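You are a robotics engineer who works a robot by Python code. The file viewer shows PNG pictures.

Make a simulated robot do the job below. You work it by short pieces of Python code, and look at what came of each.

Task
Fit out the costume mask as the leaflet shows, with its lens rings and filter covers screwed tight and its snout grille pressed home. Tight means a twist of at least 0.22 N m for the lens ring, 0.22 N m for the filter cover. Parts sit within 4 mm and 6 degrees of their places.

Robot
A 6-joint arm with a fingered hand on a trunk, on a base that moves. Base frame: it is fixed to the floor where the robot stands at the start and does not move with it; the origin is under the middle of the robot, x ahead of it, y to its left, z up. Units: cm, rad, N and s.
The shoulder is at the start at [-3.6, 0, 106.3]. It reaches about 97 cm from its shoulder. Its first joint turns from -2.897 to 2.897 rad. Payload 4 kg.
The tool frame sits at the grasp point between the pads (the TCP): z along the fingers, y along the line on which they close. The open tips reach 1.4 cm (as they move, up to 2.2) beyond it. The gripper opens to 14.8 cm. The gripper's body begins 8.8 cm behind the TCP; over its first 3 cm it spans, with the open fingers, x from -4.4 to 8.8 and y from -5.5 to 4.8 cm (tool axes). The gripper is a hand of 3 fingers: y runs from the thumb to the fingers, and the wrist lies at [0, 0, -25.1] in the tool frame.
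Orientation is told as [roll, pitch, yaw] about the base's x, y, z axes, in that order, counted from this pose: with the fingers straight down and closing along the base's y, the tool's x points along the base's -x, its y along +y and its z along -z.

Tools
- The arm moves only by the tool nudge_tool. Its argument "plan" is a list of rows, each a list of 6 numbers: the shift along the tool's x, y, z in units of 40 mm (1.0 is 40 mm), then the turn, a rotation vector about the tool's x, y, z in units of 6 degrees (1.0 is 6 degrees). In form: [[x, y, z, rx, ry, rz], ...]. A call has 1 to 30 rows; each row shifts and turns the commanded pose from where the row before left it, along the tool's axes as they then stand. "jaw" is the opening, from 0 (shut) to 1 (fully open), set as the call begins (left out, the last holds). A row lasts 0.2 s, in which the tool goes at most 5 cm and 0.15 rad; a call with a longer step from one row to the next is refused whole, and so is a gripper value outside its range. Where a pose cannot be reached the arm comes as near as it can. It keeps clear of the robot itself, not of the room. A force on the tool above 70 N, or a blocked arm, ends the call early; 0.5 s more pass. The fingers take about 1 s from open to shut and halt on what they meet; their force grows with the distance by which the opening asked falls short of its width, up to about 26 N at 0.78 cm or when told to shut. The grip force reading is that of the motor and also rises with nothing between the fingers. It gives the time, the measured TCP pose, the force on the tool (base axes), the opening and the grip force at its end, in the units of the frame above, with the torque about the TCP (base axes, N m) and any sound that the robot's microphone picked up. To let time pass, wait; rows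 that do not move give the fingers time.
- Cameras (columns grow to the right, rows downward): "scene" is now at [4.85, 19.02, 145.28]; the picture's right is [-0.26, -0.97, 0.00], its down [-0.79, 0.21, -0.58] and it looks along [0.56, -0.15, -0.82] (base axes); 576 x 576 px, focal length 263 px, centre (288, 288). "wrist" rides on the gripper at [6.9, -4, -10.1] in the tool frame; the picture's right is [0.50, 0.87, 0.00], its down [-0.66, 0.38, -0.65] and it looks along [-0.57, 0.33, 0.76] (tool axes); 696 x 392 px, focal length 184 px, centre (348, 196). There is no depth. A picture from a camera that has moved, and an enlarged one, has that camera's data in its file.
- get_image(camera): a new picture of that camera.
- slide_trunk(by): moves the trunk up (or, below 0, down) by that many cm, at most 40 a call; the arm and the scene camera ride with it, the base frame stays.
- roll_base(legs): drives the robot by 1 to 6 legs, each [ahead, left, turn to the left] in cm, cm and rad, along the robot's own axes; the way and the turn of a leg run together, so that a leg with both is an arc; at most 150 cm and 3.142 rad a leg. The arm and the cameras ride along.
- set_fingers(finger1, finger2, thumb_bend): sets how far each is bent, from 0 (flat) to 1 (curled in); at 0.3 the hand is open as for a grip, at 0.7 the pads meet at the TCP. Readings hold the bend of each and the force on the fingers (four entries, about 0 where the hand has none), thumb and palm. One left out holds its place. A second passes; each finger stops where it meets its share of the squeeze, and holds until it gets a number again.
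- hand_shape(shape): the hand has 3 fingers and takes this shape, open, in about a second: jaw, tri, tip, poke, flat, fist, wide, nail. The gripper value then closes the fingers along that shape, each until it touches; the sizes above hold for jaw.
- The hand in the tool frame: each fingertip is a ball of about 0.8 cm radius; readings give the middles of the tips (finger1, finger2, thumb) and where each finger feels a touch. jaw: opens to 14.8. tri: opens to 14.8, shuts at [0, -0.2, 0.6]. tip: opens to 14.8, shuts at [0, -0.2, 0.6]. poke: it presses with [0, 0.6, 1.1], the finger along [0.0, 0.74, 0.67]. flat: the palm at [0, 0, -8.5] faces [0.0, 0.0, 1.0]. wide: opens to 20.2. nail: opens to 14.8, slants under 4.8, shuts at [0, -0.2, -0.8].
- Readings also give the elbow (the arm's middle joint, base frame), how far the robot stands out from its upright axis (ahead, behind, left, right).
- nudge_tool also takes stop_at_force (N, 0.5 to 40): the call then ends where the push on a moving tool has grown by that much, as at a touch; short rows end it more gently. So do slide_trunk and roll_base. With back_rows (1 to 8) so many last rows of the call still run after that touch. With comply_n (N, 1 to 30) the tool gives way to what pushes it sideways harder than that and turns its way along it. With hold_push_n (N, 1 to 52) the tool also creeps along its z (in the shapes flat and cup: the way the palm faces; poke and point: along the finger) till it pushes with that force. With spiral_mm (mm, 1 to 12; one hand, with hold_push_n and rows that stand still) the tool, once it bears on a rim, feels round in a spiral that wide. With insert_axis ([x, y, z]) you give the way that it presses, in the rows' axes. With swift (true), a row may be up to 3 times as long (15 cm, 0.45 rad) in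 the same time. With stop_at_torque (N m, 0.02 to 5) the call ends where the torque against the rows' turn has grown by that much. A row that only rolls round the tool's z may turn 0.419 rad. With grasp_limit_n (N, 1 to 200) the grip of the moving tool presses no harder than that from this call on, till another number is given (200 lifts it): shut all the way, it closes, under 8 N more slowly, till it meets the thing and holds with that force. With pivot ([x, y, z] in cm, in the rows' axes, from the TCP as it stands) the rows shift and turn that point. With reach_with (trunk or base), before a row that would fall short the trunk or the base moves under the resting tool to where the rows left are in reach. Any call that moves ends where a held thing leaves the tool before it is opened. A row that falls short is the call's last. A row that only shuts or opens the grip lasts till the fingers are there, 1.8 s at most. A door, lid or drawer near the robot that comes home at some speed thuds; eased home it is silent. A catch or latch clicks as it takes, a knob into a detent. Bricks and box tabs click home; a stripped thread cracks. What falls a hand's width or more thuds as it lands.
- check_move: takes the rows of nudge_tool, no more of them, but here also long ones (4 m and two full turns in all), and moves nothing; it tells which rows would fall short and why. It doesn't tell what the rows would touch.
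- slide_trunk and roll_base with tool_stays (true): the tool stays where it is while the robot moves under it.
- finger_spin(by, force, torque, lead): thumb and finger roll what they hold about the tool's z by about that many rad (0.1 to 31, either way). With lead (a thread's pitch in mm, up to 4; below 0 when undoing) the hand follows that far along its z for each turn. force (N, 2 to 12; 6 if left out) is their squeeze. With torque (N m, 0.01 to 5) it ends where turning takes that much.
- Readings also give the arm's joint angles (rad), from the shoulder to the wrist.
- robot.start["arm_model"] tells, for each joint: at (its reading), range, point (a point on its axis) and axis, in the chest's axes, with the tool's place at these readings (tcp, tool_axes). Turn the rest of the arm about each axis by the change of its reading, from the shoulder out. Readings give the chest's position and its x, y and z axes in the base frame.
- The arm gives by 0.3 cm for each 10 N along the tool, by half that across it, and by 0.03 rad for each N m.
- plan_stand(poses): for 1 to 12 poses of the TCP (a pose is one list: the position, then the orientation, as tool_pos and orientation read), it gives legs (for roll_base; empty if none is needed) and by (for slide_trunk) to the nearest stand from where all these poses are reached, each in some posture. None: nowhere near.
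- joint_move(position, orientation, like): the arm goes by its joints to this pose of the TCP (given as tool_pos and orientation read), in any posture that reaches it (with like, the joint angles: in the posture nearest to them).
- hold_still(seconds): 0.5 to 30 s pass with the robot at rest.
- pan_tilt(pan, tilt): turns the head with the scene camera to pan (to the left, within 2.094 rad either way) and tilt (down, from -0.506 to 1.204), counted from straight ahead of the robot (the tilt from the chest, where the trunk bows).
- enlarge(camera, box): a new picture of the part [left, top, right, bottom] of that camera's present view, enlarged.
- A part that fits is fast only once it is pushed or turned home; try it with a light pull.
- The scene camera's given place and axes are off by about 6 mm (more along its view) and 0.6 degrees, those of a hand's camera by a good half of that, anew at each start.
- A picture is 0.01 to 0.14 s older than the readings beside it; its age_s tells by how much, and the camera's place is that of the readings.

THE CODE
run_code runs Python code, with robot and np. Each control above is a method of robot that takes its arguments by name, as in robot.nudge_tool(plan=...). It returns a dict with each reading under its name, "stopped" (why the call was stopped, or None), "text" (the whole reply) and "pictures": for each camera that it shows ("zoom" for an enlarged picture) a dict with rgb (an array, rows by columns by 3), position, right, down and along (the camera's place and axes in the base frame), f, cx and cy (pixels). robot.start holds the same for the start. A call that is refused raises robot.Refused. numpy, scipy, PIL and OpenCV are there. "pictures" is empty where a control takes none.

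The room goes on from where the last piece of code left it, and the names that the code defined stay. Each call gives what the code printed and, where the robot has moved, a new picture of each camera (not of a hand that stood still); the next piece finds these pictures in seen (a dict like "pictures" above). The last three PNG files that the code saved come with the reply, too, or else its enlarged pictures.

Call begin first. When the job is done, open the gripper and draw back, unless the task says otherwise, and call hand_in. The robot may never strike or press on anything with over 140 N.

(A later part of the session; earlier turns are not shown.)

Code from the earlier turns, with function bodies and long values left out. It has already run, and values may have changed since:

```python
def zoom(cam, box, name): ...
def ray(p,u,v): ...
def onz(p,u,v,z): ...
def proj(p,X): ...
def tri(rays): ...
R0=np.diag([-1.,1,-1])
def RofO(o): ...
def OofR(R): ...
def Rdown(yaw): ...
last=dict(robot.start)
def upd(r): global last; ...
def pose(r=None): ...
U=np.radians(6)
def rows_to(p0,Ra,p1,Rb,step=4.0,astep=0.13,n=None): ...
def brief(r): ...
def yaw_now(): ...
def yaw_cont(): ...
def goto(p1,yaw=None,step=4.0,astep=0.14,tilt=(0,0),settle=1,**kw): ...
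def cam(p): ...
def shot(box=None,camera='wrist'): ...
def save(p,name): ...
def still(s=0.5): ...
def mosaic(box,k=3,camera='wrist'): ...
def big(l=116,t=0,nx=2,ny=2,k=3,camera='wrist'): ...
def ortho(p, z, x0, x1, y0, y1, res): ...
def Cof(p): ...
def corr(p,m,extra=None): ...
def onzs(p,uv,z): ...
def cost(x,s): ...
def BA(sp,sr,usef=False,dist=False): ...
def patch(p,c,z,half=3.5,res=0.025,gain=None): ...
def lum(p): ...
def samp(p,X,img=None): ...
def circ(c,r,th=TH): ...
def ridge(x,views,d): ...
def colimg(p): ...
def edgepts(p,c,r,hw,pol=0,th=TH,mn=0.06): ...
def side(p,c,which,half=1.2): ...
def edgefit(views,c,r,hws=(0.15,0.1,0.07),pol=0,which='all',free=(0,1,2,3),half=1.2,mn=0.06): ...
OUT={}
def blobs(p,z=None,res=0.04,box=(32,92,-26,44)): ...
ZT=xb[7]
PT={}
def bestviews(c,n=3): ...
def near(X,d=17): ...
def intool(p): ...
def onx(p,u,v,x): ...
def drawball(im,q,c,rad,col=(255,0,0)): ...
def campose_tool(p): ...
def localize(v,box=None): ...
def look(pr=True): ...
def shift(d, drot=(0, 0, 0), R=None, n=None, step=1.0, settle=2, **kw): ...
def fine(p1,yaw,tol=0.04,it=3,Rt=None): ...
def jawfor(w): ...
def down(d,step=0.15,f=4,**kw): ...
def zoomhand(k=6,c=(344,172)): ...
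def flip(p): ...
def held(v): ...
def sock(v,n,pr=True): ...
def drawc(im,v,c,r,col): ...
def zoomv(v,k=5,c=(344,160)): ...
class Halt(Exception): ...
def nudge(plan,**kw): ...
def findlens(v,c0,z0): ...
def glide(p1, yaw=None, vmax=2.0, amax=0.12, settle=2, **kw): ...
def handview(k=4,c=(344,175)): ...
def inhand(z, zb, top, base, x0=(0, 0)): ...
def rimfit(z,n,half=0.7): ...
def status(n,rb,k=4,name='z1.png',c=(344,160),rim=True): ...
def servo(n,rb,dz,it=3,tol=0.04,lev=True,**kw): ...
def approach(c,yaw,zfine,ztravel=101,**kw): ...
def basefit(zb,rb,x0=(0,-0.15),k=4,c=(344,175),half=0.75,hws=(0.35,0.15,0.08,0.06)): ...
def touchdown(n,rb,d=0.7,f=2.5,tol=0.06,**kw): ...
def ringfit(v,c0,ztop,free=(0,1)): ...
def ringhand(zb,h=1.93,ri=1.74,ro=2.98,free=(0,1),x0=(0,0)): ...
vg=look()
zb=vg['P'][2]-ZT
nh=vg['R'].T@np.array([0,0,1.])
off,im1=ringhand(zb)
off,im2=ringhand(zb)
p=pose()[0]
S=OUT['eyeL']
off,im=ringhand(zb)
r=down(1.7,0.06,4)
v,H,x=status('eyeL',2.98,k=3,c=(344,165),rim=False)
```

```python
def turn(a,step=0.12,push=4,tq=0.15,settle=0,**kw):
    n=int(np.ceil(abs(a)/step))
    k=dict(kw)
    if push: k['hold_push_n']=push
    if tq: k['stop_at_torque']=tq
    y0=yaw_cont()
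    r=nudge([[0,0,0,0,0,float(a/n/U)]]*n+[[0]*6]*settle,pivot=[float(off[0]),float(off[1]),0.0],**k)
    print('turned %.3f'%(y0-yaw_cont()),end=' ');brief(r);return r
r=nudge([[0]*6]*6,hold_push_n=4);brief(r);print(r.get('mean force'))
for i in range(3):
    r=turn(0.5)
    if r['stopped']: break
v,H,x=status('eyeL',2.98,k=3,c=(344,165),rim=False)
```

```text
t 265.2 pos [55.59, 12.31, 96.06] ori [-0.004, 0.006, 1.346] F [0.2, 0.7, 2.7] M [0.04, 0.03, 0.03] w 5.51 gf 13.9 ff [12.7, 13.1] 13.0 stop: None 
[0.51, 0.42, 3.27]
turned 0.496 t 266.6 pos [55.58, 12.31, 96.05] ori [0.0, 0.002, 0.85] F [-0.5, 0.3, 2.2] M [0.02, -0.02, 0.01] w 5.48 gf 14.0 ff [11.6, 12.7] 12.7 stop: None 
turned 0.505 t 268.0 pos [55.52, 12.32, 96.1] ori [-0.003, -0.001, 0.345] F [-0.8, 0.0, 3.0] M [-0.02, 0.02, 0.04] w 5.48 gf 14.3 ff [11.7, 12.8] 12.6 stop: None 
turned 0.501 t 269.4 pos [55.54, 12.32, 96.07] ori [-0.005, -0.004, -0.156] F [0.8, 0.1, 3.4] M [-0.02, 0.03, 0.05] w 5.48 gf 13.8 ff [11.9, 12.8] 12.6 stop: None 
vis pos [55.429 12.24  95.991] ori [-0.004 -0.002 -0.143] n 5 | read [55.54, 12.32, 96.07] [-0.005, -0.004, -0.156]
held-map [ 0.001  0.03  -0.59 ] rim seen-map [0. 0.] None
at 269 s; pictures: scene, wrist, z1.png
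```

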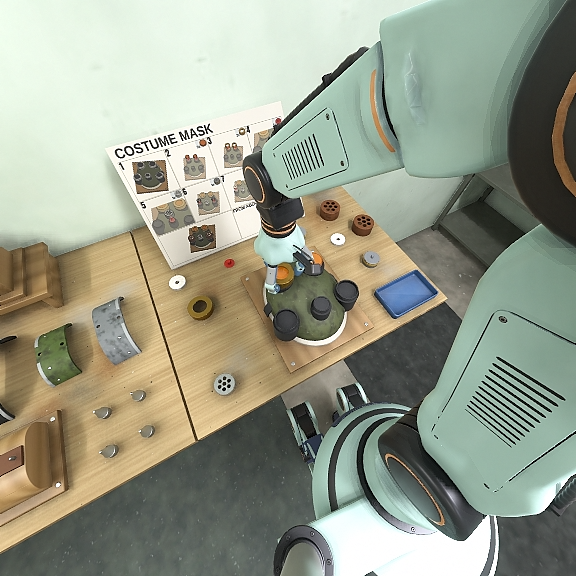

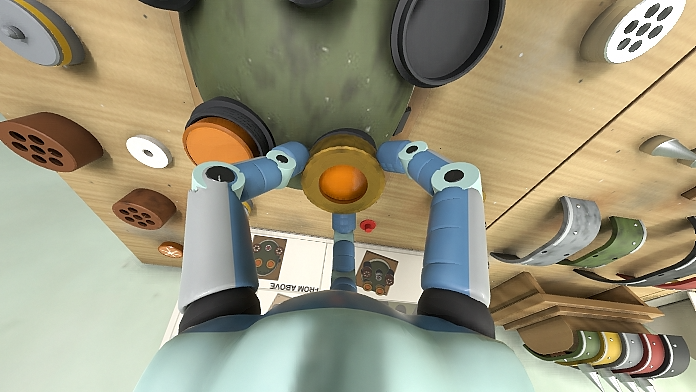

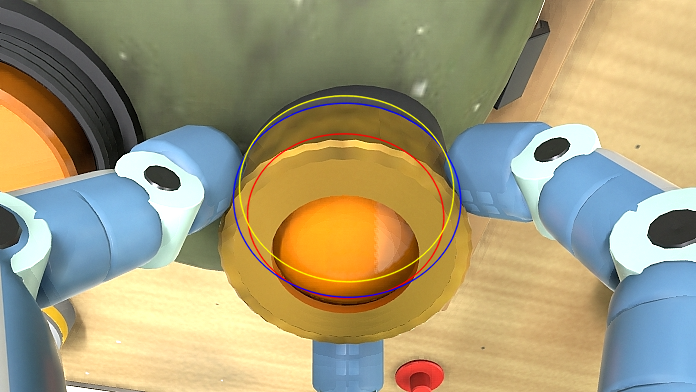

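```python
r=nudge([[0]*6]*3,grasp_limit_n=24,hold_push_n=4);brief(r)
tot=1.5
for i in range(8):
    if last["joints allow a turn about the tool's z of"][0]<0.55: print('wrist end');break
    r=turn(0.5,step=0.1,tq=0.13)
    if r['stopped']: break
r=still();brief(r)
v,H,x=status('eyeL',2.98,k=3,c=(344,165),rim=False)
```

```text
t 270.1 pos [55.46, 12.24, 96.0] ori [-0.005, -0.004, -0.156] F [-0.3, -0.7, 3.5] M [-0.03, 0.0, 0.06] w 5.48 gf 24.2 ff [20.4, 21.0] 20.9 stop: None 
turned 0.496 t 271.5 pos [55.47, 12.24, 95.98] ori [-0.002, -0.003, -0.652] F [0.0, -0.3, 2.8] M [0.0, 0.02, 0.03] w 5.48 gf 23.5 ff [20.8, 21.1] 21.0 stop: None 
turned 0.498 t 272.9 pos [55.47, 12.24, 95.95] ori [-0.003, -0.004, -1.15] F [2.1, -2.6, 2.7] M [-0.01, 0.0, 0.06] w 5.48 gf 23.9 ff [20.8, 21.3] 21.8 stop: None 
turned 0.507 t 274.5 pos [55.45, 12.27, 95.89] ori [-0.002, -0.002, -1.657] F [0.3, -3.1, 4.0] M [-0.03, 0.04, 0.03] w 5.48 gf 24.0 ff [20.8, 21.3] 21.9 stop: None 
turned 0.495 t 275.9 pos [55.45, 12.28, 95.87] ori [0.003, -0.005, -2.152] F [-0.2, -2.4, 3.3] M [0.03, 0.01, 0.05] w 5.5 gf 23.7 ff [21.3, 22.7] 21.4 stop: None 
turned 0.502 t 277.3 pos [55.45, 12.29, 95.84] ori [-0.002, -0.001, -2.654] F [-1.5, -2.8, 4.3] M [-0.03, -0.04, 0.03] w 5.5 gf 24.0 ff [22.1, 23.1] 20.8 stop: None 
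turned 0.500 t 278.7 pos [55.4, 12.37, 95.9] ori [0.001, 0.0, 3.129] F [-0.7, -3.4, 4.3] M [0.01, 0.02, 0.06] w 5.5 gf 24.2 ff [22.9, 22.9] 20.7 stop: None 
turned 0.497 t 280.1 pos [55.4, 12.35, 95.87] ori [-0.003, -0.001, 2.632] F [0.0, -1.0, 3.5] M [-0.01, -0.02, 0.05] w 5.49 gf 24.3 ff [22.8, 21.9] 21.9 stop: None 
wrist end
t 280.6 pos [55.4, 12.35, 95.87] ori [-0.003, -0.001, 2.63] F [-0.5, -0.1, 3.8] M [0.02, 0.0, 0.06] w 5.49 gf 24.4 ff [22.8, 21.9] 21.9 stop: None 
vis pos [55.524 12.247 95.776] ori [-0.001 -0.001  2.629] n 12 | read [55.4, 12.35, 95.87] [-0.003, -0.001, 2.63]
held-map [-0.013  0.043 -0.805] rim seen-map [0. 0.] None
at 281 s; pictures: scene, wrist, z1.png
```

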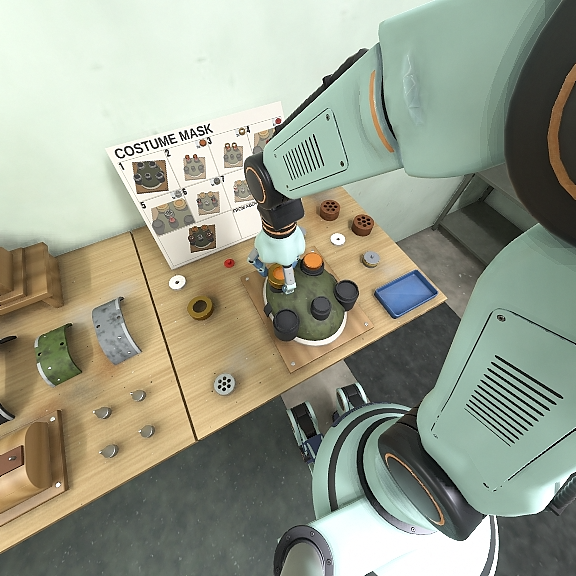

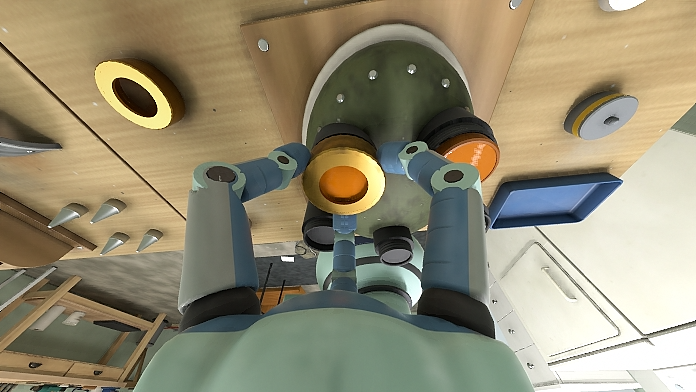

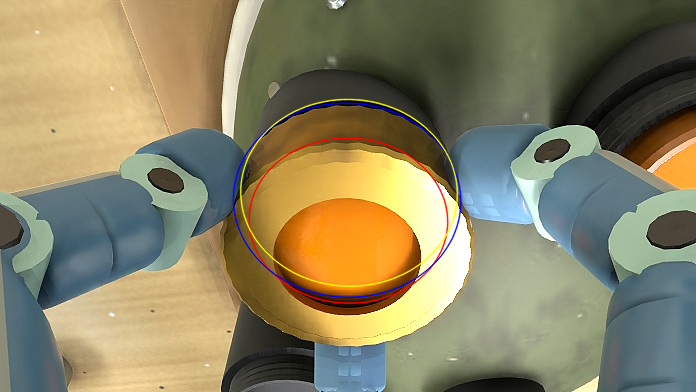

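```python
def regrip(n,yaw,zg,wopen=7.0,lift=2.2,lim=24,it=2):
    S=OUT[n]
    nudge([[0]*6]*3,grasp_limit_n=5)
    r=nudge([[0]*6]*3,jaw=jawfor(wopen))
    shift([0,0,lift],step=1.0,settle=0)
    p=pose()[0]
    glide([S[0],S[1],zg+lift],yaw,amax=0.145,settle=0)
    r=shift([0,0,-lift+0.5],step=0.5,stop_at_force=5)
    if r['stopped']: brief(r);raise Halt('touch on the way down')
    v=fine([S[0],S[1],zg],yaw,tol=0.05,it=it)
    return v
v=regrip('eyeL',0.2,95.78)
x,q=ringfit(v,OUT['eyeL'],95.35,free=(0,1,2));print(x,q)
save(zoomhand(3),'z1.png')
```

```text
vis pos [55.562 12.183 96.29 ] ori [0.004 0.007 0.196] n 11 | read [55.6, 12.22, 96.33] [0.005, 0.007, 0.198]
vis pos [55.498 12.227 95.899] ori [-0.001 -0.001  0.205] n 10 | read [55.52, 12.12, 95.94] [-0.001, -0.001, 0.206]
vis pos [55.488 12.23  95.748] ori [-0.001 -0.     0.205] n 10 | read [55.43, 12.29, 95.72] [-0.001, -0.001, 0.206]
[55.474 12.226 95.522  1.74 ] (59, 0.98)
at 296 s; pictures: scene, wrist, z1.png
```

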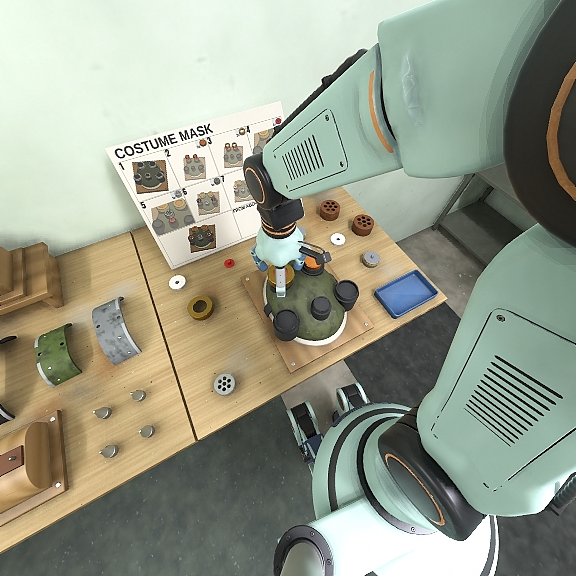

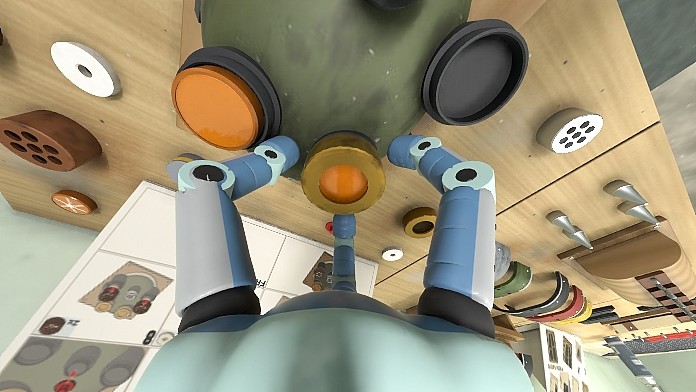

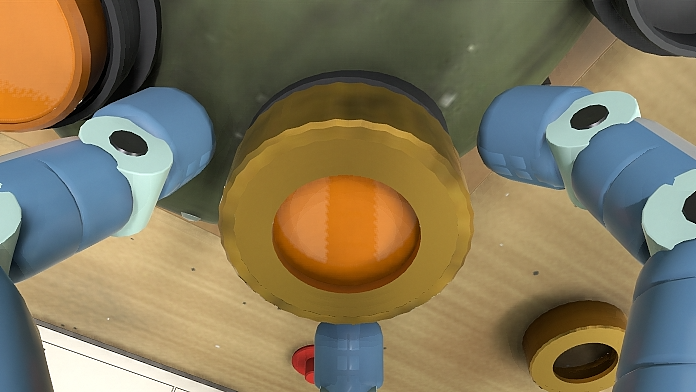

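```python
def ringtop(n,ri=1.74,z0=95.4,k=3):
    v=look(False);z=zoomv(v,k,(344,175));S=OUT[n]
    x,q=edgefit([z],[S[0],S[1],z0],ri,hws=(0.3,0.15,0.08,0.05),which='near',half=1.7,free=(0,1,2))
    x2,q2=edgefit([z],[S[0],S[1],x[2]],ri,hws=(0.08,0.05),which='near',half=1.7,free=(2,))
    print('top',x[:3]-[S[0],S[1],0],q,'on axis z %.3f'%x2[2],'tcp',v['P']-[S[0],S[1],0],'n',v['n']);return v,x
r=nudge([[0]*6]*5,jaw=0.0,grasp_limit_n=24);brief(r);print(r.get('touch'))
v,x=ringtop('eyeL');off=v['R'].T@(x[:3]-v['P']);print(off)
for i in range(8):
    if last["joints allow a turn about the tool's z of"][0]<0.55: print('wrist end');break
    r=turn(0.5,step=0.1,tq=0.13,push=3)
    if i%2 or r['stopped']: v,x=ringtop('eyeL')
    if r['stopped']: break
r=still();brief(r)
```

```text
t 298.1 pos [55.43, 12.24, 95.67] ori [-0.001, -0.001, 0.204] F [-0.7, -0.5, 0.0] M [0.0, 0.04, -0.02] w 5.34 gf 24.2 ff [21.0, 20.0] 21.9 stop: None 
[[2.52, 1.46, 0.49], [-2.39, 1.58, 0.55], [-0.05, -2.9, 0.53]]
top [-0.013 -0.001 95.545] (59, 1.0) on axis z 95.526 tcp [ 0.004 -0.034 95.699] n 9
[0.009 0.036 0.154]
turned 0.503 t 299.6 pos [55.39, 12.21, 95.82] ori [0.001, 0.0, -0.299] F [-0.9, -0.1, 2.8] M [0.02, 0.02, 0.05] w 5.34 gf 23.8 ff [22.4, 20.5] 22.2 stop: None 
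turned 0.501 t 301.0 pos [55.36, 12.22, 95.79] ori [-0.001, 0.0, -0.8] F [0.7, -0.2, 3.2] M [-0.02, 0.05, 0.05] w 5.35 gf 24.2 ff [22.5, 20.9] 23.5 stop: None 
top [-0.004 -0.004 95.47 ] (58, 1.0) on axis z 95.465 tcp [-0.03  -0.032 95.62 ] n 8
turned 0.495 t 302.3 pos [55.35, 12.21, 95.77] ori [-0.003, 0.0, -1.295] F [0.1, -0.3, 3.1] M [-0.02, 0.02, 0.02] w 5.35 gf 23.6 ff [22.4, 21.1] 23.5 stop: None 
turned 0.499 t 303.7 pos [55.32, 12.2, 95.51] ori [-0.003, -0.003, -1.794] F [1.1, -1.0, 3.0] M [0.02, 0.03, 0.03] w 5.35 gf 23.7 ff [22.5, 21.9] 23.1 stop: None 
top [-0.24  -0.004 95.413] (60, 1.0) on axis z 95.387 tcp [-0.259  0.017 95.547] n 1
turned 0.504 t 305.1 pos [55.31, 12.2, 95.48] ori [-0.004, 0.005, -2.298] F [0.7, -1.0, 3.1] M [-0.05, 0.04, 0.03] w 5.35 gf 24.4 ff [22.9, 21.8] 23.0 stop: None 
turned 0.502 t 306.5 pos [55.31, 12.23, 95.46] ori [-0.004, 0.0, -2.8] F [-0.1, -3.2, 2.9] M [-0.01, -0.01, 0.03] w 5.35 gf 24.2 ff [23.0, 22.2] 22.3 stop: None 
top [-0.004  0.013 95.394] (54, 0.94) on axis z 95.386 tcp [-0.01   0.052 95.516] n 9
turned 0.501 t 307.9 pos [55.4, 12.22, 95.49] ori [-0.003, -0.002, 2.982] F [-0.2, -3.2, 3.1] M [-0.01, -0.05, 0.04] w 5.35 gf 24.1 ff [23.6, 21.7] 22.3 stop: None 
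turned 0.500 t 309.3 pos [55.4, 12.23, 95.48] ori [-0.004, -0.002, 2.482] F [-1.1, -3.3, 1.4] M [0.0, -0.04, 0.04] w 5.35 gf 24.3 ff [24.0, 20.6] 22.5 stop: None 
top [-0.029 -0.034 95.404] (60, 1.0) on axis z 95.442 tcp [-0.025  0.008 95.526] n 6
t 309.8 pos [55.4, 12.23, 95.48] ori [-0.004, -0.002, 2.482] F [1.0, -3.3, 0.6] M [0.03, -0.03, 0.02] w 5.35 gf 24.2 ff [24.0, 20.5] 22.4 stop: None
at 310 s; pictures: scene, wrist, 588_zoom.png, 589_zoom.png, 590_zoom.png
```

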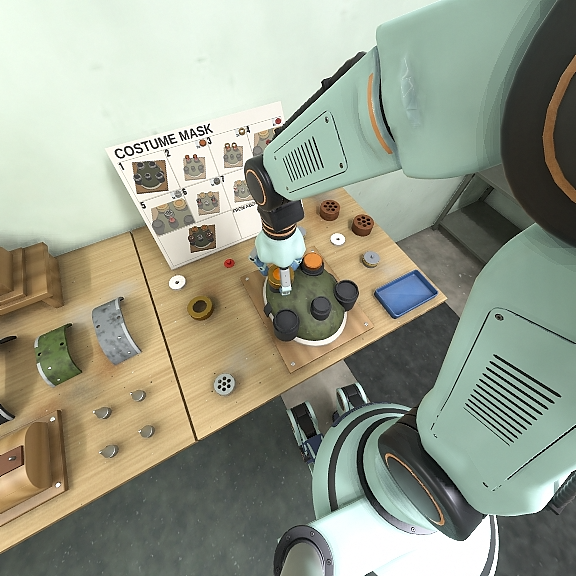

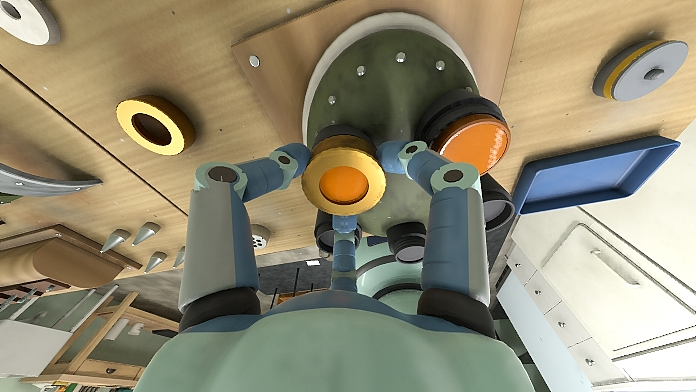

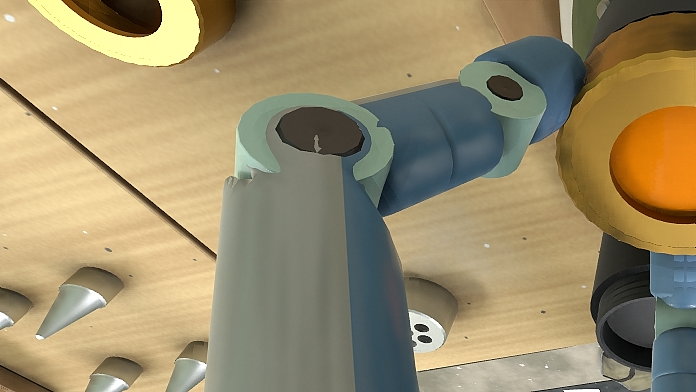

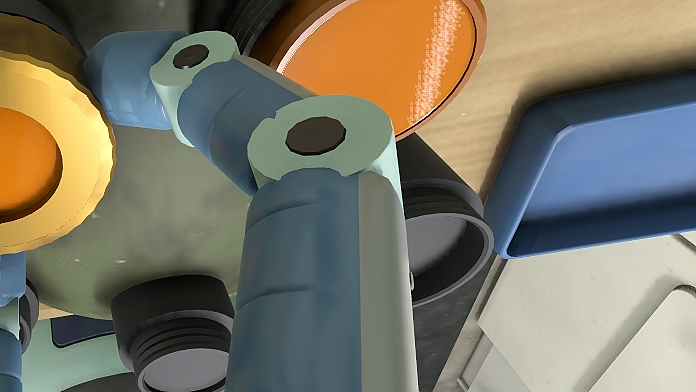

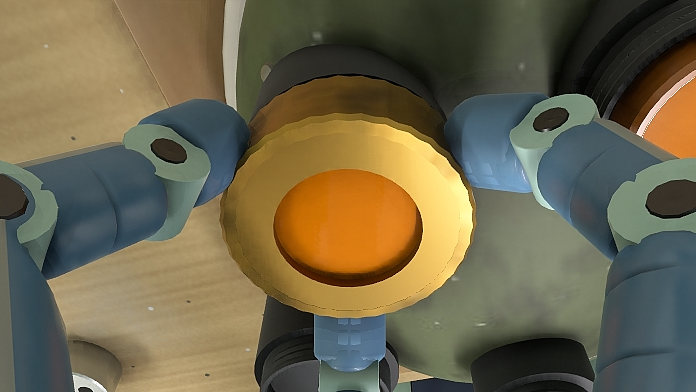

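```python
v=regrip('eyeL',0.2,95.62)
r=nudge([[0]*6]*5,jaw=0.0,grasp_limit_n=24);brief(r)
v,x=ringtop('eyeL');off=v['R'].T@(x[:3]-v['P']);print(off)
for i in range(8):
    if last["joints allow a turn about the tool's z of"][0]<0.55: print('wrist end');break
    r=turn(0.5,step=0.06,tq=0.13,push=3)
    if i%2 or r['stopped']: v,x=ringtop('eyeL')
    if r['stopped']: break
r=still();brief(r);save(zoomhand(3),'z1.png')
```

```text
vis pos [55.52  12.168 96.13 ] ori [-0.001 -0.002  0.203] n 12 | read [55.55, 12.24, 96.14] [0.0, -0.002, 0.202]
vis pos [55.422 12.196 95.685] ori [-0.001 -0.002  0.203] n 10 | read [55.42, 12.19, 95.7] [0.0, -0.002, 0.202]
vis pos [55.477 12.179 95.574] ori [-0.001 -0.002  0.203] n 10 | read [55.52, 12.27, 95.56] [0.0, -0.002, 0.202]
t 326.6 pos [55.5, 12.2, 95.42] ori [0.0, -0.002, 0.203] F [-0.9, -0.2, 0.3] M [0.02, -0.01, 0.0] w 5.43 gf 24.0 ff [20.1, 21.0] 22.0 stop: None 
top [-0.012  0.004 95.361] (59, 0.98) on axis z 95.351 tcp [ 0.005 -0.055 95.518] n 9
[0.005 0.062 0.157]
turned 0.396 t 328.9 pos [55.51, 12.2, 95.38] ori [-0.004, -0.001, -0.193] F [-0.9, 0.1, 0.8] M [0.02, -0.01, 0.13] w 5.45 gf 24.4 ff [21.4, 21.8] 23.1 stop: stopped in row 8: the torque grew by the amount asked; the commanded pose is now the measured one 
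top [-0.025  0.    95.358] (60, 0.98) on axis z 95.324 tcp [-0.    -0.048 95.485] n 10
t 329.4 pos [55.51, 12.2, 95.38] ori [-0.004, -0.001, -0.193] F [0.6, -0.8, 0.1] M [0.03, 0.02, 0.16] w 5.47 gf 24.5 ff [21.2, 22.5] 23.0 stop: None
at 329 s; pictures: scene, wrist, z1.png
```

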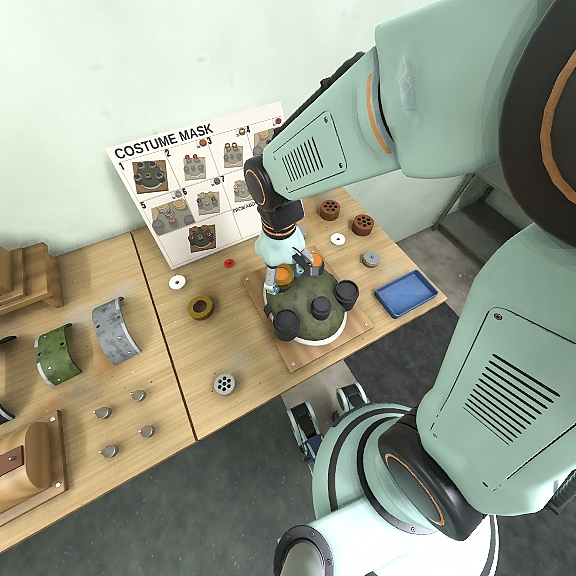

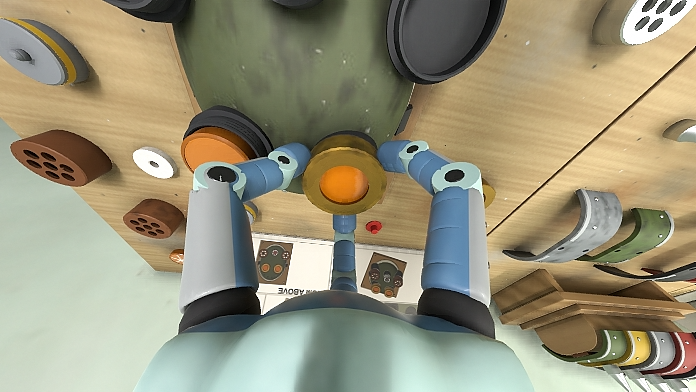

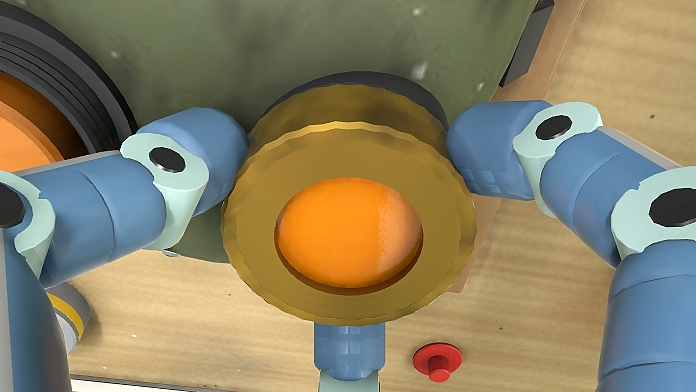

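```python
def meanM(n=4):
    ms=[last['moment']];fs=[last['force']]
    for i in range(n-1):
        r=nudge([[0]*6]);ms.append(r['moment']);fs.append(r['force'])
    return np.mean(ms,0),np.mean(fs,0)
def tighten(target=0.32,step=0.03,maxa=0.8,push=2):
    a=0;y0=yaw_cont()
    m,f=meanM();print('start',m,f)
    while m[2]<target and a<maxa:
        kw=dict(hold_push_n=push) if push else {}
        r=nudge([[0,0,0,0,0,float(step/2/U)]]*2+[[0]*6],pivot=[float(off[0]),float(off[1]),0.0],**kw);a+=step
        m,f=meanM(4);print('a %.3f'%(y0-yaw_cont()),'M',m,'F',f,last['finger forces'],last['width'])
    return m
m=tighten(0.31);save(zoomhand(3),'z1.png')
```

```text
start [0.012 0.018 0.168] [-0.5   -0.35   0.475]
a 0.027 M [-0.003  0.022  0.217] F [-0.2    0.025  2.575] [21.0, 23.1, 0.0, 0.1, 23.6, 0.0] 5.47
a 0.056 M [0.01  0.025 0.255] F [-0.525 -0.325  2.45 ] [21.1, 23.0, 0.1, 0.1, 23.8, 0.1] 5.47
a 0.083 M [-0.007  0.005  0.273] F [0.125 0.35  2.8  ] [20.8, 23.3, 0.0, 0.1, 24.5, 0.1] 5.47
a 0.116 M [0.012 0.015 0.305] F [0.275 0.075 1.075] [20.9, 23.2, 0.0, 0.1, 24.5, 0.0] 5.47
a 0.148 M [-0.01   0.017  0.318] F [-0.225 -0.325  2.675] [20.7, 23.2, 0.0, 0.0, 24.6, 0.0] 5.47
at 339 s; pictures: scene, wrist, z1.png
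```

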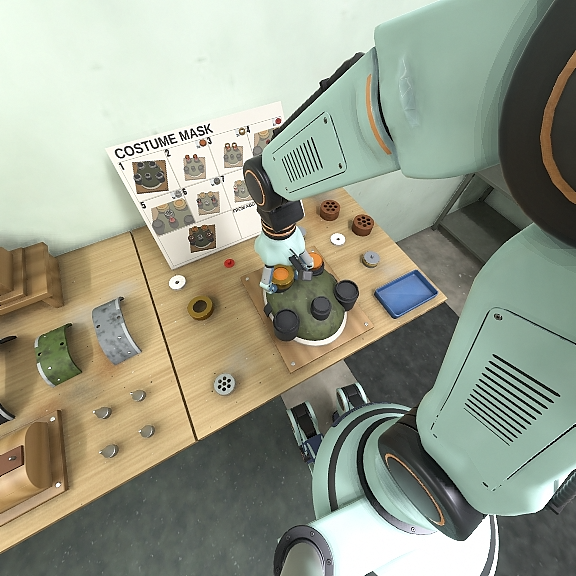

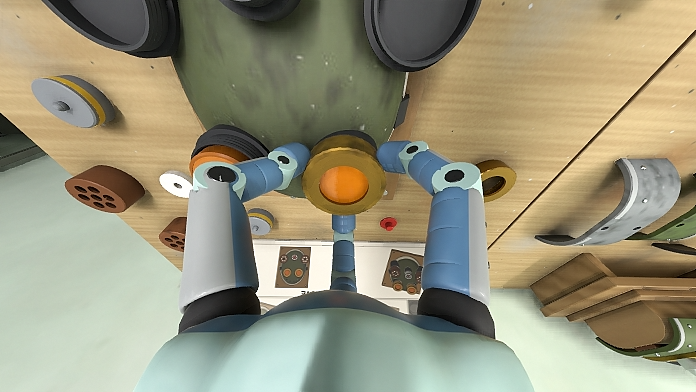

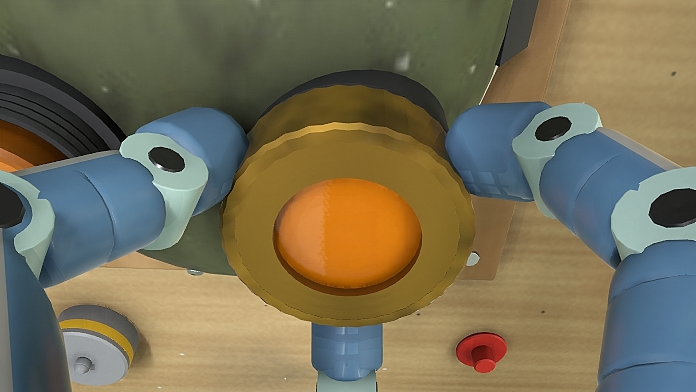

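```python
def letgo(w,lift=3):
    nudge([[0]*6]*3,grasp_limit_n=4)
    r=nudge([[0]*6]*3,jaw=jawfor(w));brief(r)
    return shift([0,0,lift],step=0.8,settle=1)
letgo(7.3);v,x=ringtop('eyeL')
c=PT['ring1'][:2]
v=approach(c,-1.05,89.2,ztravel=100)
x,q=ringfit(v,c,ZT+1.93);print(x,q,x[:2]-v['P'][:2])
e=x[:2]-v['P'][:2]
r=shift([e[0]*.7,e[1]*.7,-(v['P'][2]-86.70)],step=0.4,stop_at_force=4);brief(r);assert not r['stopped']
r=nudge([[0]*6]*5,jaw=0.0,grasp_limit_n=14);brief(r);print(r.get('touch'))
vg=look();zb=vg['P'][2]-ZT;nh=vg['R'].T@np.array([0,0,1.]);off,im1=ringhand(zb)
r=shift([0,0,1.0],step=0.3);r=still(2);brief(r);print(r.get('touch'))
off,im2=ringhand(zb);save(np.vstack([im1,im2]),'z1.png');print(off,nh)
```

```text
t 341.4 pos [55.46, 12.2, 95.44] ori [-0.004, -0.003, -0.347] F [-0.3, -0.7, 0.2] M [0.03, -0.03, -0.02] w 7.25 gf 0.0 ff [0.0, 0.1] 0.1 stop: None 
top [-0.013 -0.001 95.332] (60, 1.0) on axis z 95.303 tcp [ 0.024  0.031 98.367] n 12
vis pos [58.566 32.379 90.038] ori [ 0.002  0.002 -1.049] n 11 | read [58.64, 32.42, 90.06] [0.002, 0.003, -1.048]
vis pos [58.732 32.214 89.23 ] ori [ 0.002  0.002 -1.049] n 9 | read [58.66, 32.13, 89.24] [0.002, 0.003, -1.048]
[58.735 32.247 86.379  1.74 ] (57, 0.98) [0.003 0.034]
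t 349.6 pos [58.73, 32.08, 86.79] ori [0.005, 0.001, -1.05] F [0.0, -0.1, 0.6] M [0.03, 0.0, 0.02] w 7.23 gf 0.1 ff [0.0, 0.0] 0.0 stop: None 
t 351.4 pos [58.73, 32.09, 86.79] ori [0.005, 0.001, -1.05] F [1.1, 0.2, 0.1] M [0.0, 0.02, 0.0] w 5.49 gf 13.6 ff [12.0, 11.0] 11.9 stop: None 
[[2.65, 1.52, 0.38], [-2.51, 1.64, 0.51], [-0.08, -2.88, 0.52]]
vis pos [58.749 32.166 86.688] ori [ 0.003  0.002 -1.048] n 5 | read [58.73, 32.09, 86.79] [0.005, 0.001, -1.05]
ring hole [-0.01   0.145 -0.309  1.74 ] (59, 1.0) base [-0.008  0.129 -2.239  2.98 ] (60, 1.0)
t 354.7 pos [58.71, 32.1, 87.71] ori [0.005, 0.001, -1.05] F [-0.8, 0.5, -1.5] M [-0.02, -0.02, -0.04] w 5.48 gf 14.0 ff [12.3, 11.5] 12.9 stop: None 
[[2.76, 1.55, 0.51], [-2.51, 1.54, 0.57], [-0.07, -2.97, 0.43]]
ring hole [ 0.01   0.133 -0.309  1.74 ] (57, 0.98) base [ 0.013  0.121 -2.239  2.98 ] (60, 0.98)
[-0.01   0.133  2.239] [ 0.002  0.003 -1.   ]
at 355 s; pictures: scene, wrist, z1.png
```

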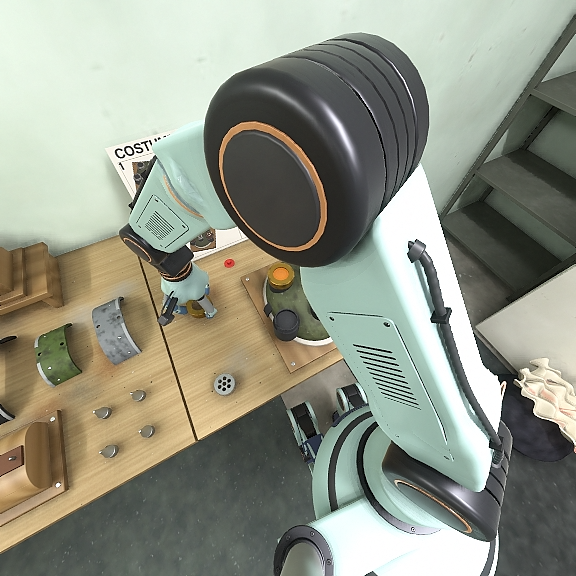

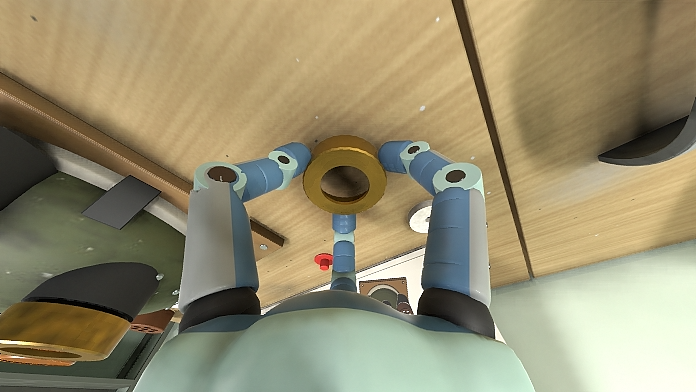

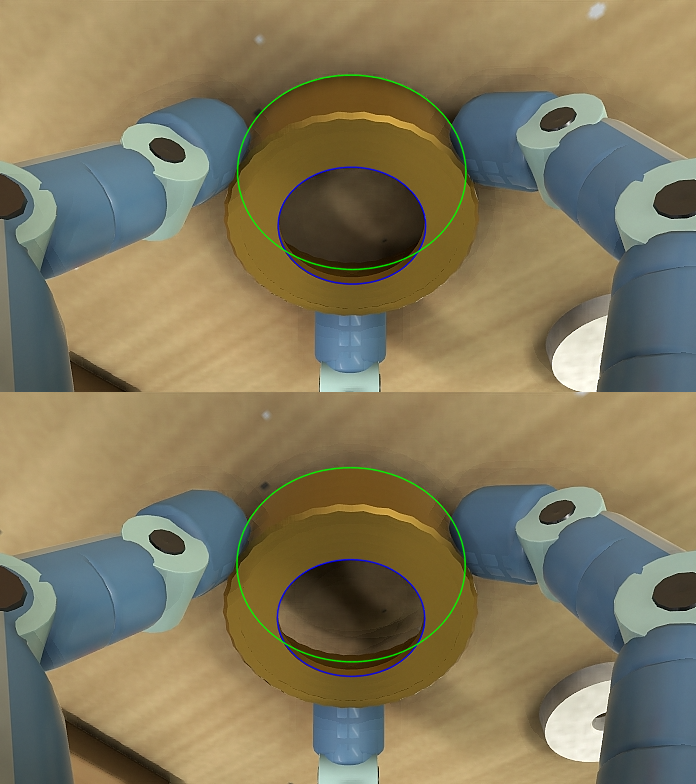

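```python
p=pose()[0];S=OUT['eyeR']
glide([p[0],p[1],100.5],vmax=2.5,settle=0);r=glide([S[0],S[1],100.5],0.6,vmax=2.5,amax=0.14);r=glide([S[0],S[1],S[2]+zb+1.6],0.6,vmax=1);brief(r)
off,im=ringhand(zb,x0=(0,0.1));save(im,'z2.png')
v,H=servo('eyeR',2.98,0.9,k=3,c=(344,165),rim=False)
r=shift([0,0,-0.5],step=0.2,settle=0,stop_at_force=4);brief(r)
v,H=servo('eyeR',2.98,0.35,k=3,c=(344,165),rim=False,it=1,tol=0.06)
r=down(1.1,0.06,4);brief(r)
r=nudge([[0]*6]*6,hold_push_n=3);brief(r);print(r.get('mean force'))
v,H,x=status('eyeR',2.98,k=3,c=(344,165),rim=False)
```

```text
t 362.2 pos [56.56, 3.8, 98.17] ori [0.002, 0.0, 0.604] F [0.8, 0.0, -0.1] M [0.0, 0.02, 0.02] w 5.42 gf 13.9 ff [12.2, 10.9] 12.0 stop: None 
ring hole [-0.007  0.102 -0.309  1.74 ] (60, 1.0) base [-0.004  0.099 -2.239  2.98 ] (60, 1.0)
vis pos [56.584  3.774 98.11 ] ori [0.002 0.    0.603] n 14 | read [56.56, 3.8, 98.17] [0.002, 0.0, 0.604]
held-map [-0.166 -0.043  1.621] rim seen-map [0. 0.] None
vis pos [56.621  3.83  97.376] ori [0.002 0.    0.604] n 13 | read [56.61, 3.88, 97.3] [0.002, 0.0, 0.604]
held-map [-0.13   0.013  0.887] rim seen-map [0. 0.] None
vis pos [56.767  3.768 97.36 ] ori [0.002 0.    0.603] n 14 | read [56.76, 3.8, 97.43] [0.002, 0.0, 0.604]
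held-map [ 0.017 -0.049  0.871] rim seen-map [0. 0.] None
vis pos [56.767  3.771 97.359] ori [0.002 0.    0.603] n 14 | read [56.77, 3.81, 97.43] [0.002, 0.0, 0.604]
held-map [ 0.017 -0.046  0.871] rim seen-map [0. 0.] None
t 365.6 pos [56.89, 3.96, 96.9] ori [0.002, 0.0, 0.604] F [-0.1, -0.7, 0.2] M [0.01, 0.0, 0.02] w 5.42 gf 14.2 ff [11.9, 11.1] 12.8 stop: None 
vis pos [56.836  3.85  96.945] ori [ 0.002 -0.     0.603] n 14 | read [56.89, 3.96, 96.9] [0.002, 0.0, 0.604]
held-map [0.087 0.033 0.456] rim seen-map [0. 0.] None
vis pos [56.714  3.791 96.863] ori [ 0.002 -0.     0.603] n 15 | read [56.62, 3.95, 96.81] [0.002, 0.0, 0.604]
held-map [-0.036 -0.026  0.374] rim seen-map [0. 0.] None
t 370.8 pos [56.77, 3.93, 95.97] ori [0.0, 0.0, 0.604] F [0.1, 0.3, 1.5] M [-0.01, -0.04, -0.01] w 5.44 gf 14.0 ff [12.9, 11.5] 13.0 stop: stopped in row 18: the force on the tool changed by as much as was asked; the commanded pose now lies on the row's line, as far along as the tool got 
t 372.3 pos [56.77, 3.93, 95.96] ori [0.0, 0.0, 0.604] F [-0.5, 0.4, 1.9] M [-0.06, -0.01, -0.03] w 5.43 gf 14.0 ff [13.2, 11.4] 12.8 stop: None 
[0.03, -0.08, 2.16]
vis pos [56.736  3.812 96.002] ori [ 0.001 -0.     0.603] n 13 | read [56.77, 3.93, 95.96] [0.0, 0.0, 0.604]
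held-map [-0.012 -0.007 -0.487] rim seen-map [0. 0.] None
at 372 s; pictures: scene, wrist, z2.png, z1.png
```

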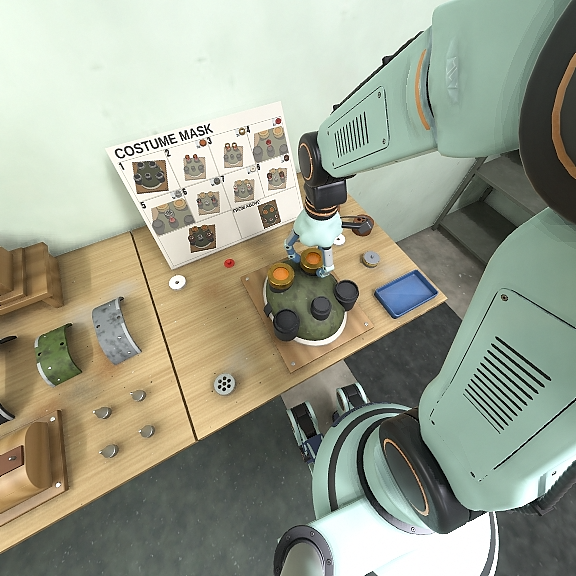

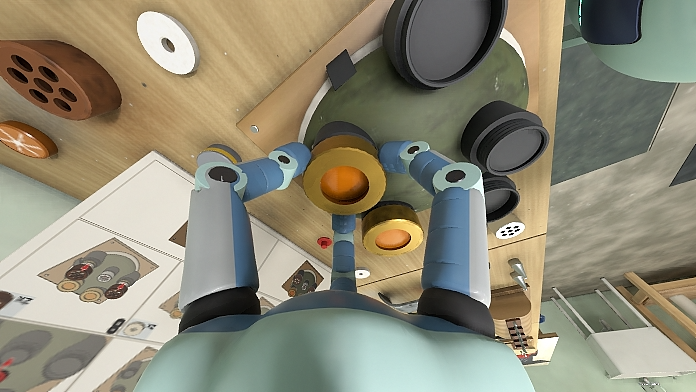

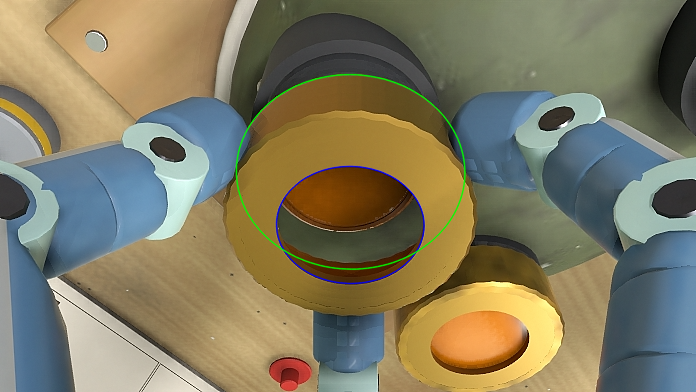

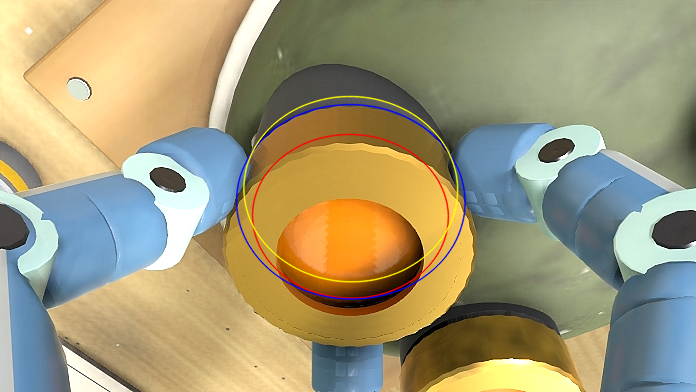

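```python
for i in range(2):
    r=turn(0.5,tq=0.12,push=3)
    assert not r['stopped']
r=turn(0.5,step=0.05,tq=0.08,push=3);print(r.get('touch'))
a=shot(camera='scene');uv=proj(a,[56,8,96]);save(shot([uv[0]-48,uv[1]-48,uv[0]+48,uv[1]+48],'scene'),'z1.png');save(big(),'z2.png')
```

```text
turned 0.501 t 373.8 pos [56.74, 3.93, 95.93] ori [0.0, -0.001, 0.103] F [3.4, -2.0, 2.3] M [-0.04, -0.03, 0.01] w 5.46 gf 14.0 ff [12.8, 11.3] 13.6 stop: None 
turned 0.502 t 375.3 pos [56.68, 3.79, 96.04] ori [-0.001, 0.006, -0.399] F [1.7, -0.1, 2.9] M [0.01, -0.04, 0.02] w 5.46 gf 14.2 ff [13.1, 12.1] 12.6 stop: None 
turned 0.496 t 377.7 pos [56.58, 3.76, 95.87] ori [0.003, 0.002, -0.895] F [2.0, -1.1, 3.2] M [-0.04, -0.03, 0.07] w 5.46 gf 13.6 ff [13.1, 12.7] 11.8 stop: None 
[[2.58, 1.48, 0.52], [-2.6, 1.64, 0.52], [-0.06, -2.85, 0.55]]
at 378 s; pictures: scene, wrist, z1.png, z2.png
```

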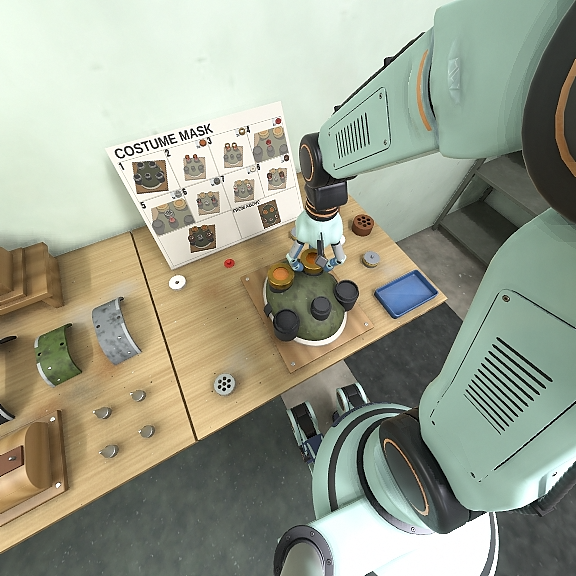

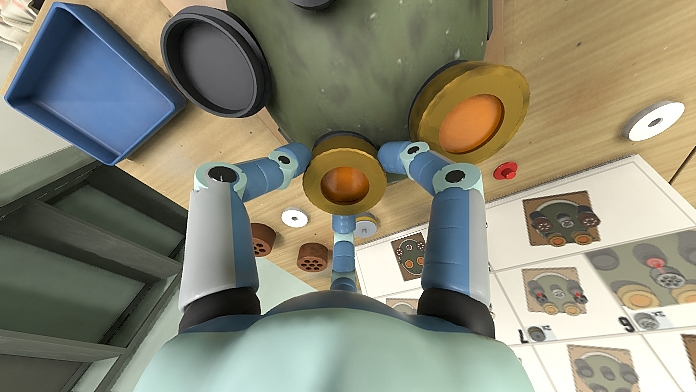

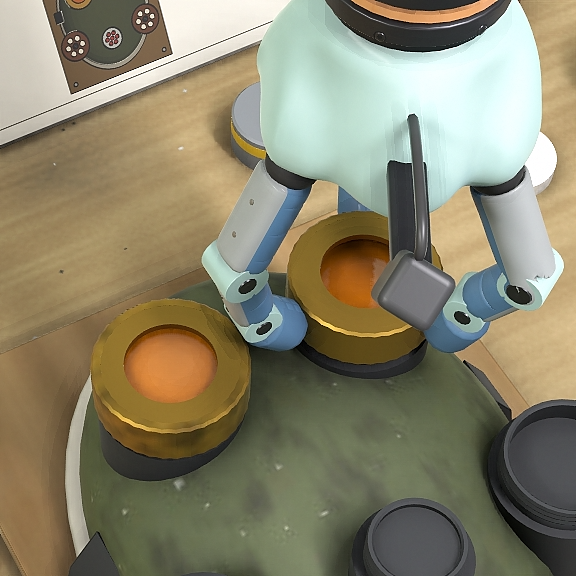

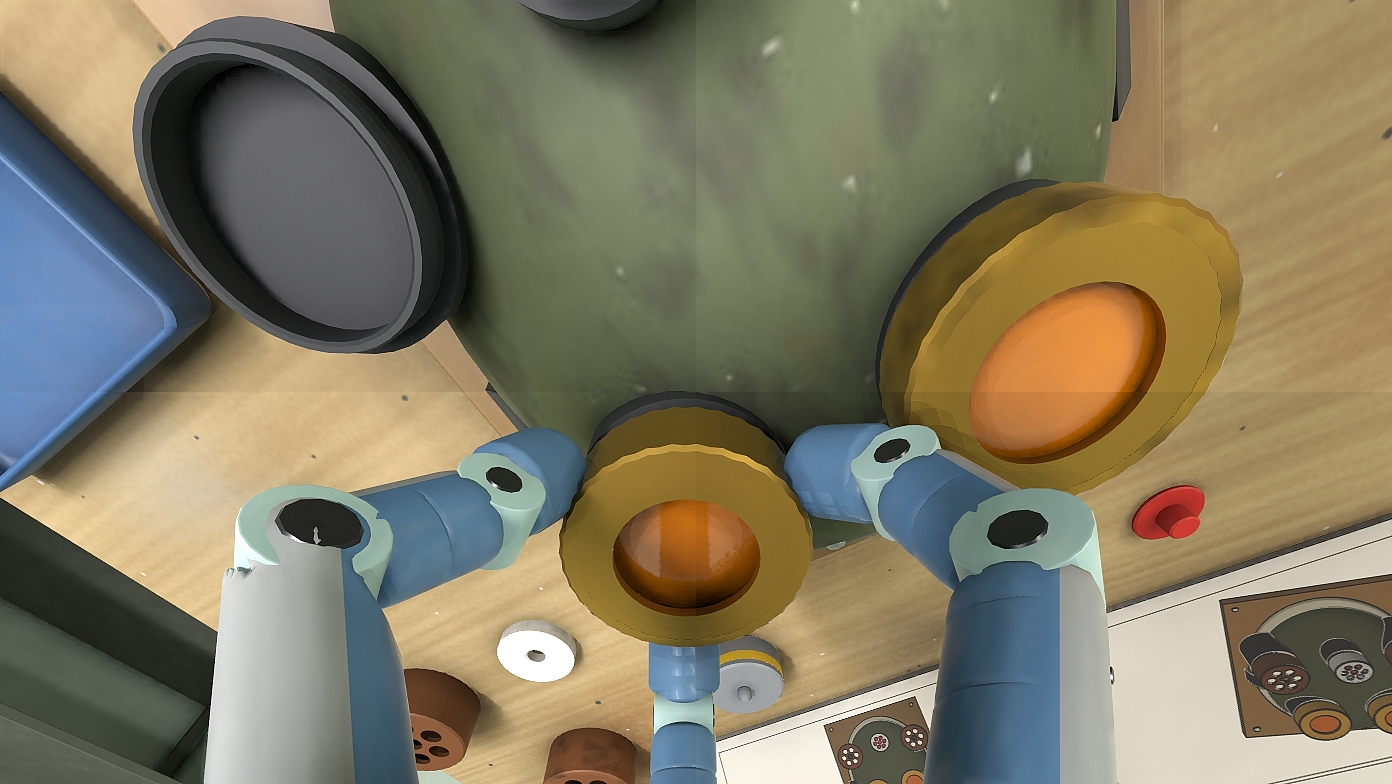

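```python
def run(to,push=3,tq=0.12,step=0.1):
    while yaw_cont()-to>0.05:
        r=turn(min(0.55,yaw_cont()-to),step=step,tq=tq,push=push)
        if r['stopped']: return True
    return False
assert not run(-3.95)
v,x=ringtop('eyeR')
v=regrip('eyeR',0.42,95.92,wopen=6.8)
r=nudge([[0]*6]*5,jaw=0.0,grasp_limit_n=22);brief(r);print(r.get('touch'))
v,x=ringtop('eyeR');off=v['R'].T@(x[:3]-v['P']);print(off)
st=run(-3.95,step=0.08)
v,x=ringtop('eyeR');save(zoomhand(3),'z1.png')
```

```text
turned 0.548 t 379.4 pos [56.54, 3.79, 95.85] ori [0.001, 0.005, -1.443] F [2.0, -0.6, 3.5] M [0.02, 0.0, 0.02] w 5.37 gf 14.2 ff [13.8, 11.9] 11.6 stop: None 
turned 0.551 t 381.0 pos [56.42, 3.96, 95.9] ori [-0.003, 0.006, -1.994] F [2.1, -1.2, 1.9] M [0.01, -0.01, 0.05] w 5.47 gf 14.2 ff [14.6, 12.4] 11.8 stop: None 
turned 0.550 t 382.6 pos [56.43, 4.03, 95.84] ori [-0.004, -0.002, -2.544] F [0.7, -0.8, 3.0] M [0.04, -0.05, 0.02] w 5.37 gf 14.2 ff [13.0, 11.8] 12.0 stop: None 
turned 0.552 t 384.2 pos [56.64, 4.04, 95.7] ori [-0.002, -0.004, -3.096] F [1.1, 1.2, 3.1] M [0.05, -0.1, 0.05] w 5.36 gf 14.3 ff [12.8, 11.4] 12.6 stop: None 
turned 0.549 t 385.8 pos [56.64, 4.02, 95.79] ori [-0.002, 0.003, 2.638] F [2.5, -1.5, 1.2] M [-0.03, -0.07, 0.02] w 5.37 gf 14.4 ff [13.6, 10.8] 13.2 stop: None 
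turned 0.309 t 387.0 pos [56.66, 3.99, 95.76] ori [-0.002, 0.0, 2.329] F [1.9, -1.3, 3.3] M [0.01, -0.06, 0.02] w 5.37 gf 14.0 ff [13.3, 11.0] 13.6 stop: None 
top [-0.014 -0.019 95.557] (60, 1.0) on axis z 95.569 tcp [ 0.095  0.081 95.767] n 8
vis pos [56.618  3.738 96.447] ori [0.001 0.002 0.421] n 13 | read [56.64, 3.79, 96.26] [0.0, 0.004, 0.42]
vis pos [56.701  3.944 95.868] ori [0.    0.003 0.421] n 13 | read [56.65, 3.99, 95.99] [0.0, 0.002, 0.422]
t 403.8 pos [56.66, 3.94, 95.94] ori [0.0, 0.002, 0.422] F [0.3, -1.2, 0.0] M [-0.02, 0.01, 0.02] w 5.46 gf 22.7 ff [19.1, 18.8] 20.8 stop: None 
[[2.47, 1.64, 0.46], [-2.53, 1.35, 0.49], [0.12, -2.98, 0.5]]
top [-0.003  0.004 95.541] (59, 0.98) on axis z 95.542 tcp [ 0.009 -0.018 95.847] n 12
[0.001 0.025 0.306]
turned 0.554 t 405.7 pos [56.72, 4.01, 95.88] ori [-0.001, -0.004, -0.132] F [1.9, -1.5, 2.5] M [0.02, -0.02, 0.04] w 5.51 gf 22.2 ff [18.6, 20.0] 21.4 stop: None 
turned 0.546 t 407.5 pos [56.73, 4.01, 95.85] ori [0.002, -0.004, -0.678] F [1.8, -3.5, 2.8] M [-0.01, 0.01, 0.04] w 5.54 gf 21.5 ff [18.3, 20.6] 22.0 stop: None 
turned 0.555 t 409.4 pos [56.81, 3.91, 95.89] ori [0.0, -0.005, -1.233] F [1.4, -4.8, 2.2] M [-0.02, -0.05, 0.04] w 5.54 gf 22.3 ff [18.5, 21.5] 21.8 stop: None 
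turned 0.551 t 411.3 pos [56.79, 3.86, 95.87] ori [0.006, 0.003, -1.784] F [1.4, -3.8, 2.8] M [-0.04, 0.02, 0.04] w 5.53 gf 21.5 ff [19.6, 20.8] 20.6 stop: None 
turned 0.545 t 413.1 pos [56.77, 3.86, 95.84] ori [0.003, 0.003, -2.329] F [1.0, -6.4, 3.2] M [-0.07, 0.03, 0.05] w 5.51 gf 21.7 ff [19.1, 22.0] 19.6 stop: None 
turned 0.548 t 414.9 pos [56.72, 3.9, 95.57] ori [0.001, -0.003, -2.877] F [-1.4, -6.0, 1.8] M [0.0, 0.03, 0.08] w 5.51 gf 21.7 ff [20.0, 21.9] 19.8 stop: None 
turned 0.556 t 416.7 pos [56.71, 3.89, 95.54] ori [0.002, -0.001, 2.85] F [-1.4, -4.1, 3.6] M [-0.02, -0.04, 0.03] w 5.5 gf 22.1 ff [19.9, 21.1] 20.4 stop: None 
turned 0.515 t 418.6 pos [56.55, 3.89, 95.69] ori [0.0, 0.001, 2.335] F [-1.2, -4.9, 2.6] M [-0.02, -0.04, 0.03] w 5.5 gf 21.4 ff [20.6, 20.6] 19.8 stop: None 
top [-0.013  0.014 95.346] (60, 1.0) on axis z 95.376 tcp [-0.036  0.02  95.577] n 8
at 419 s; pictures: scene, wrist, z1.png
```

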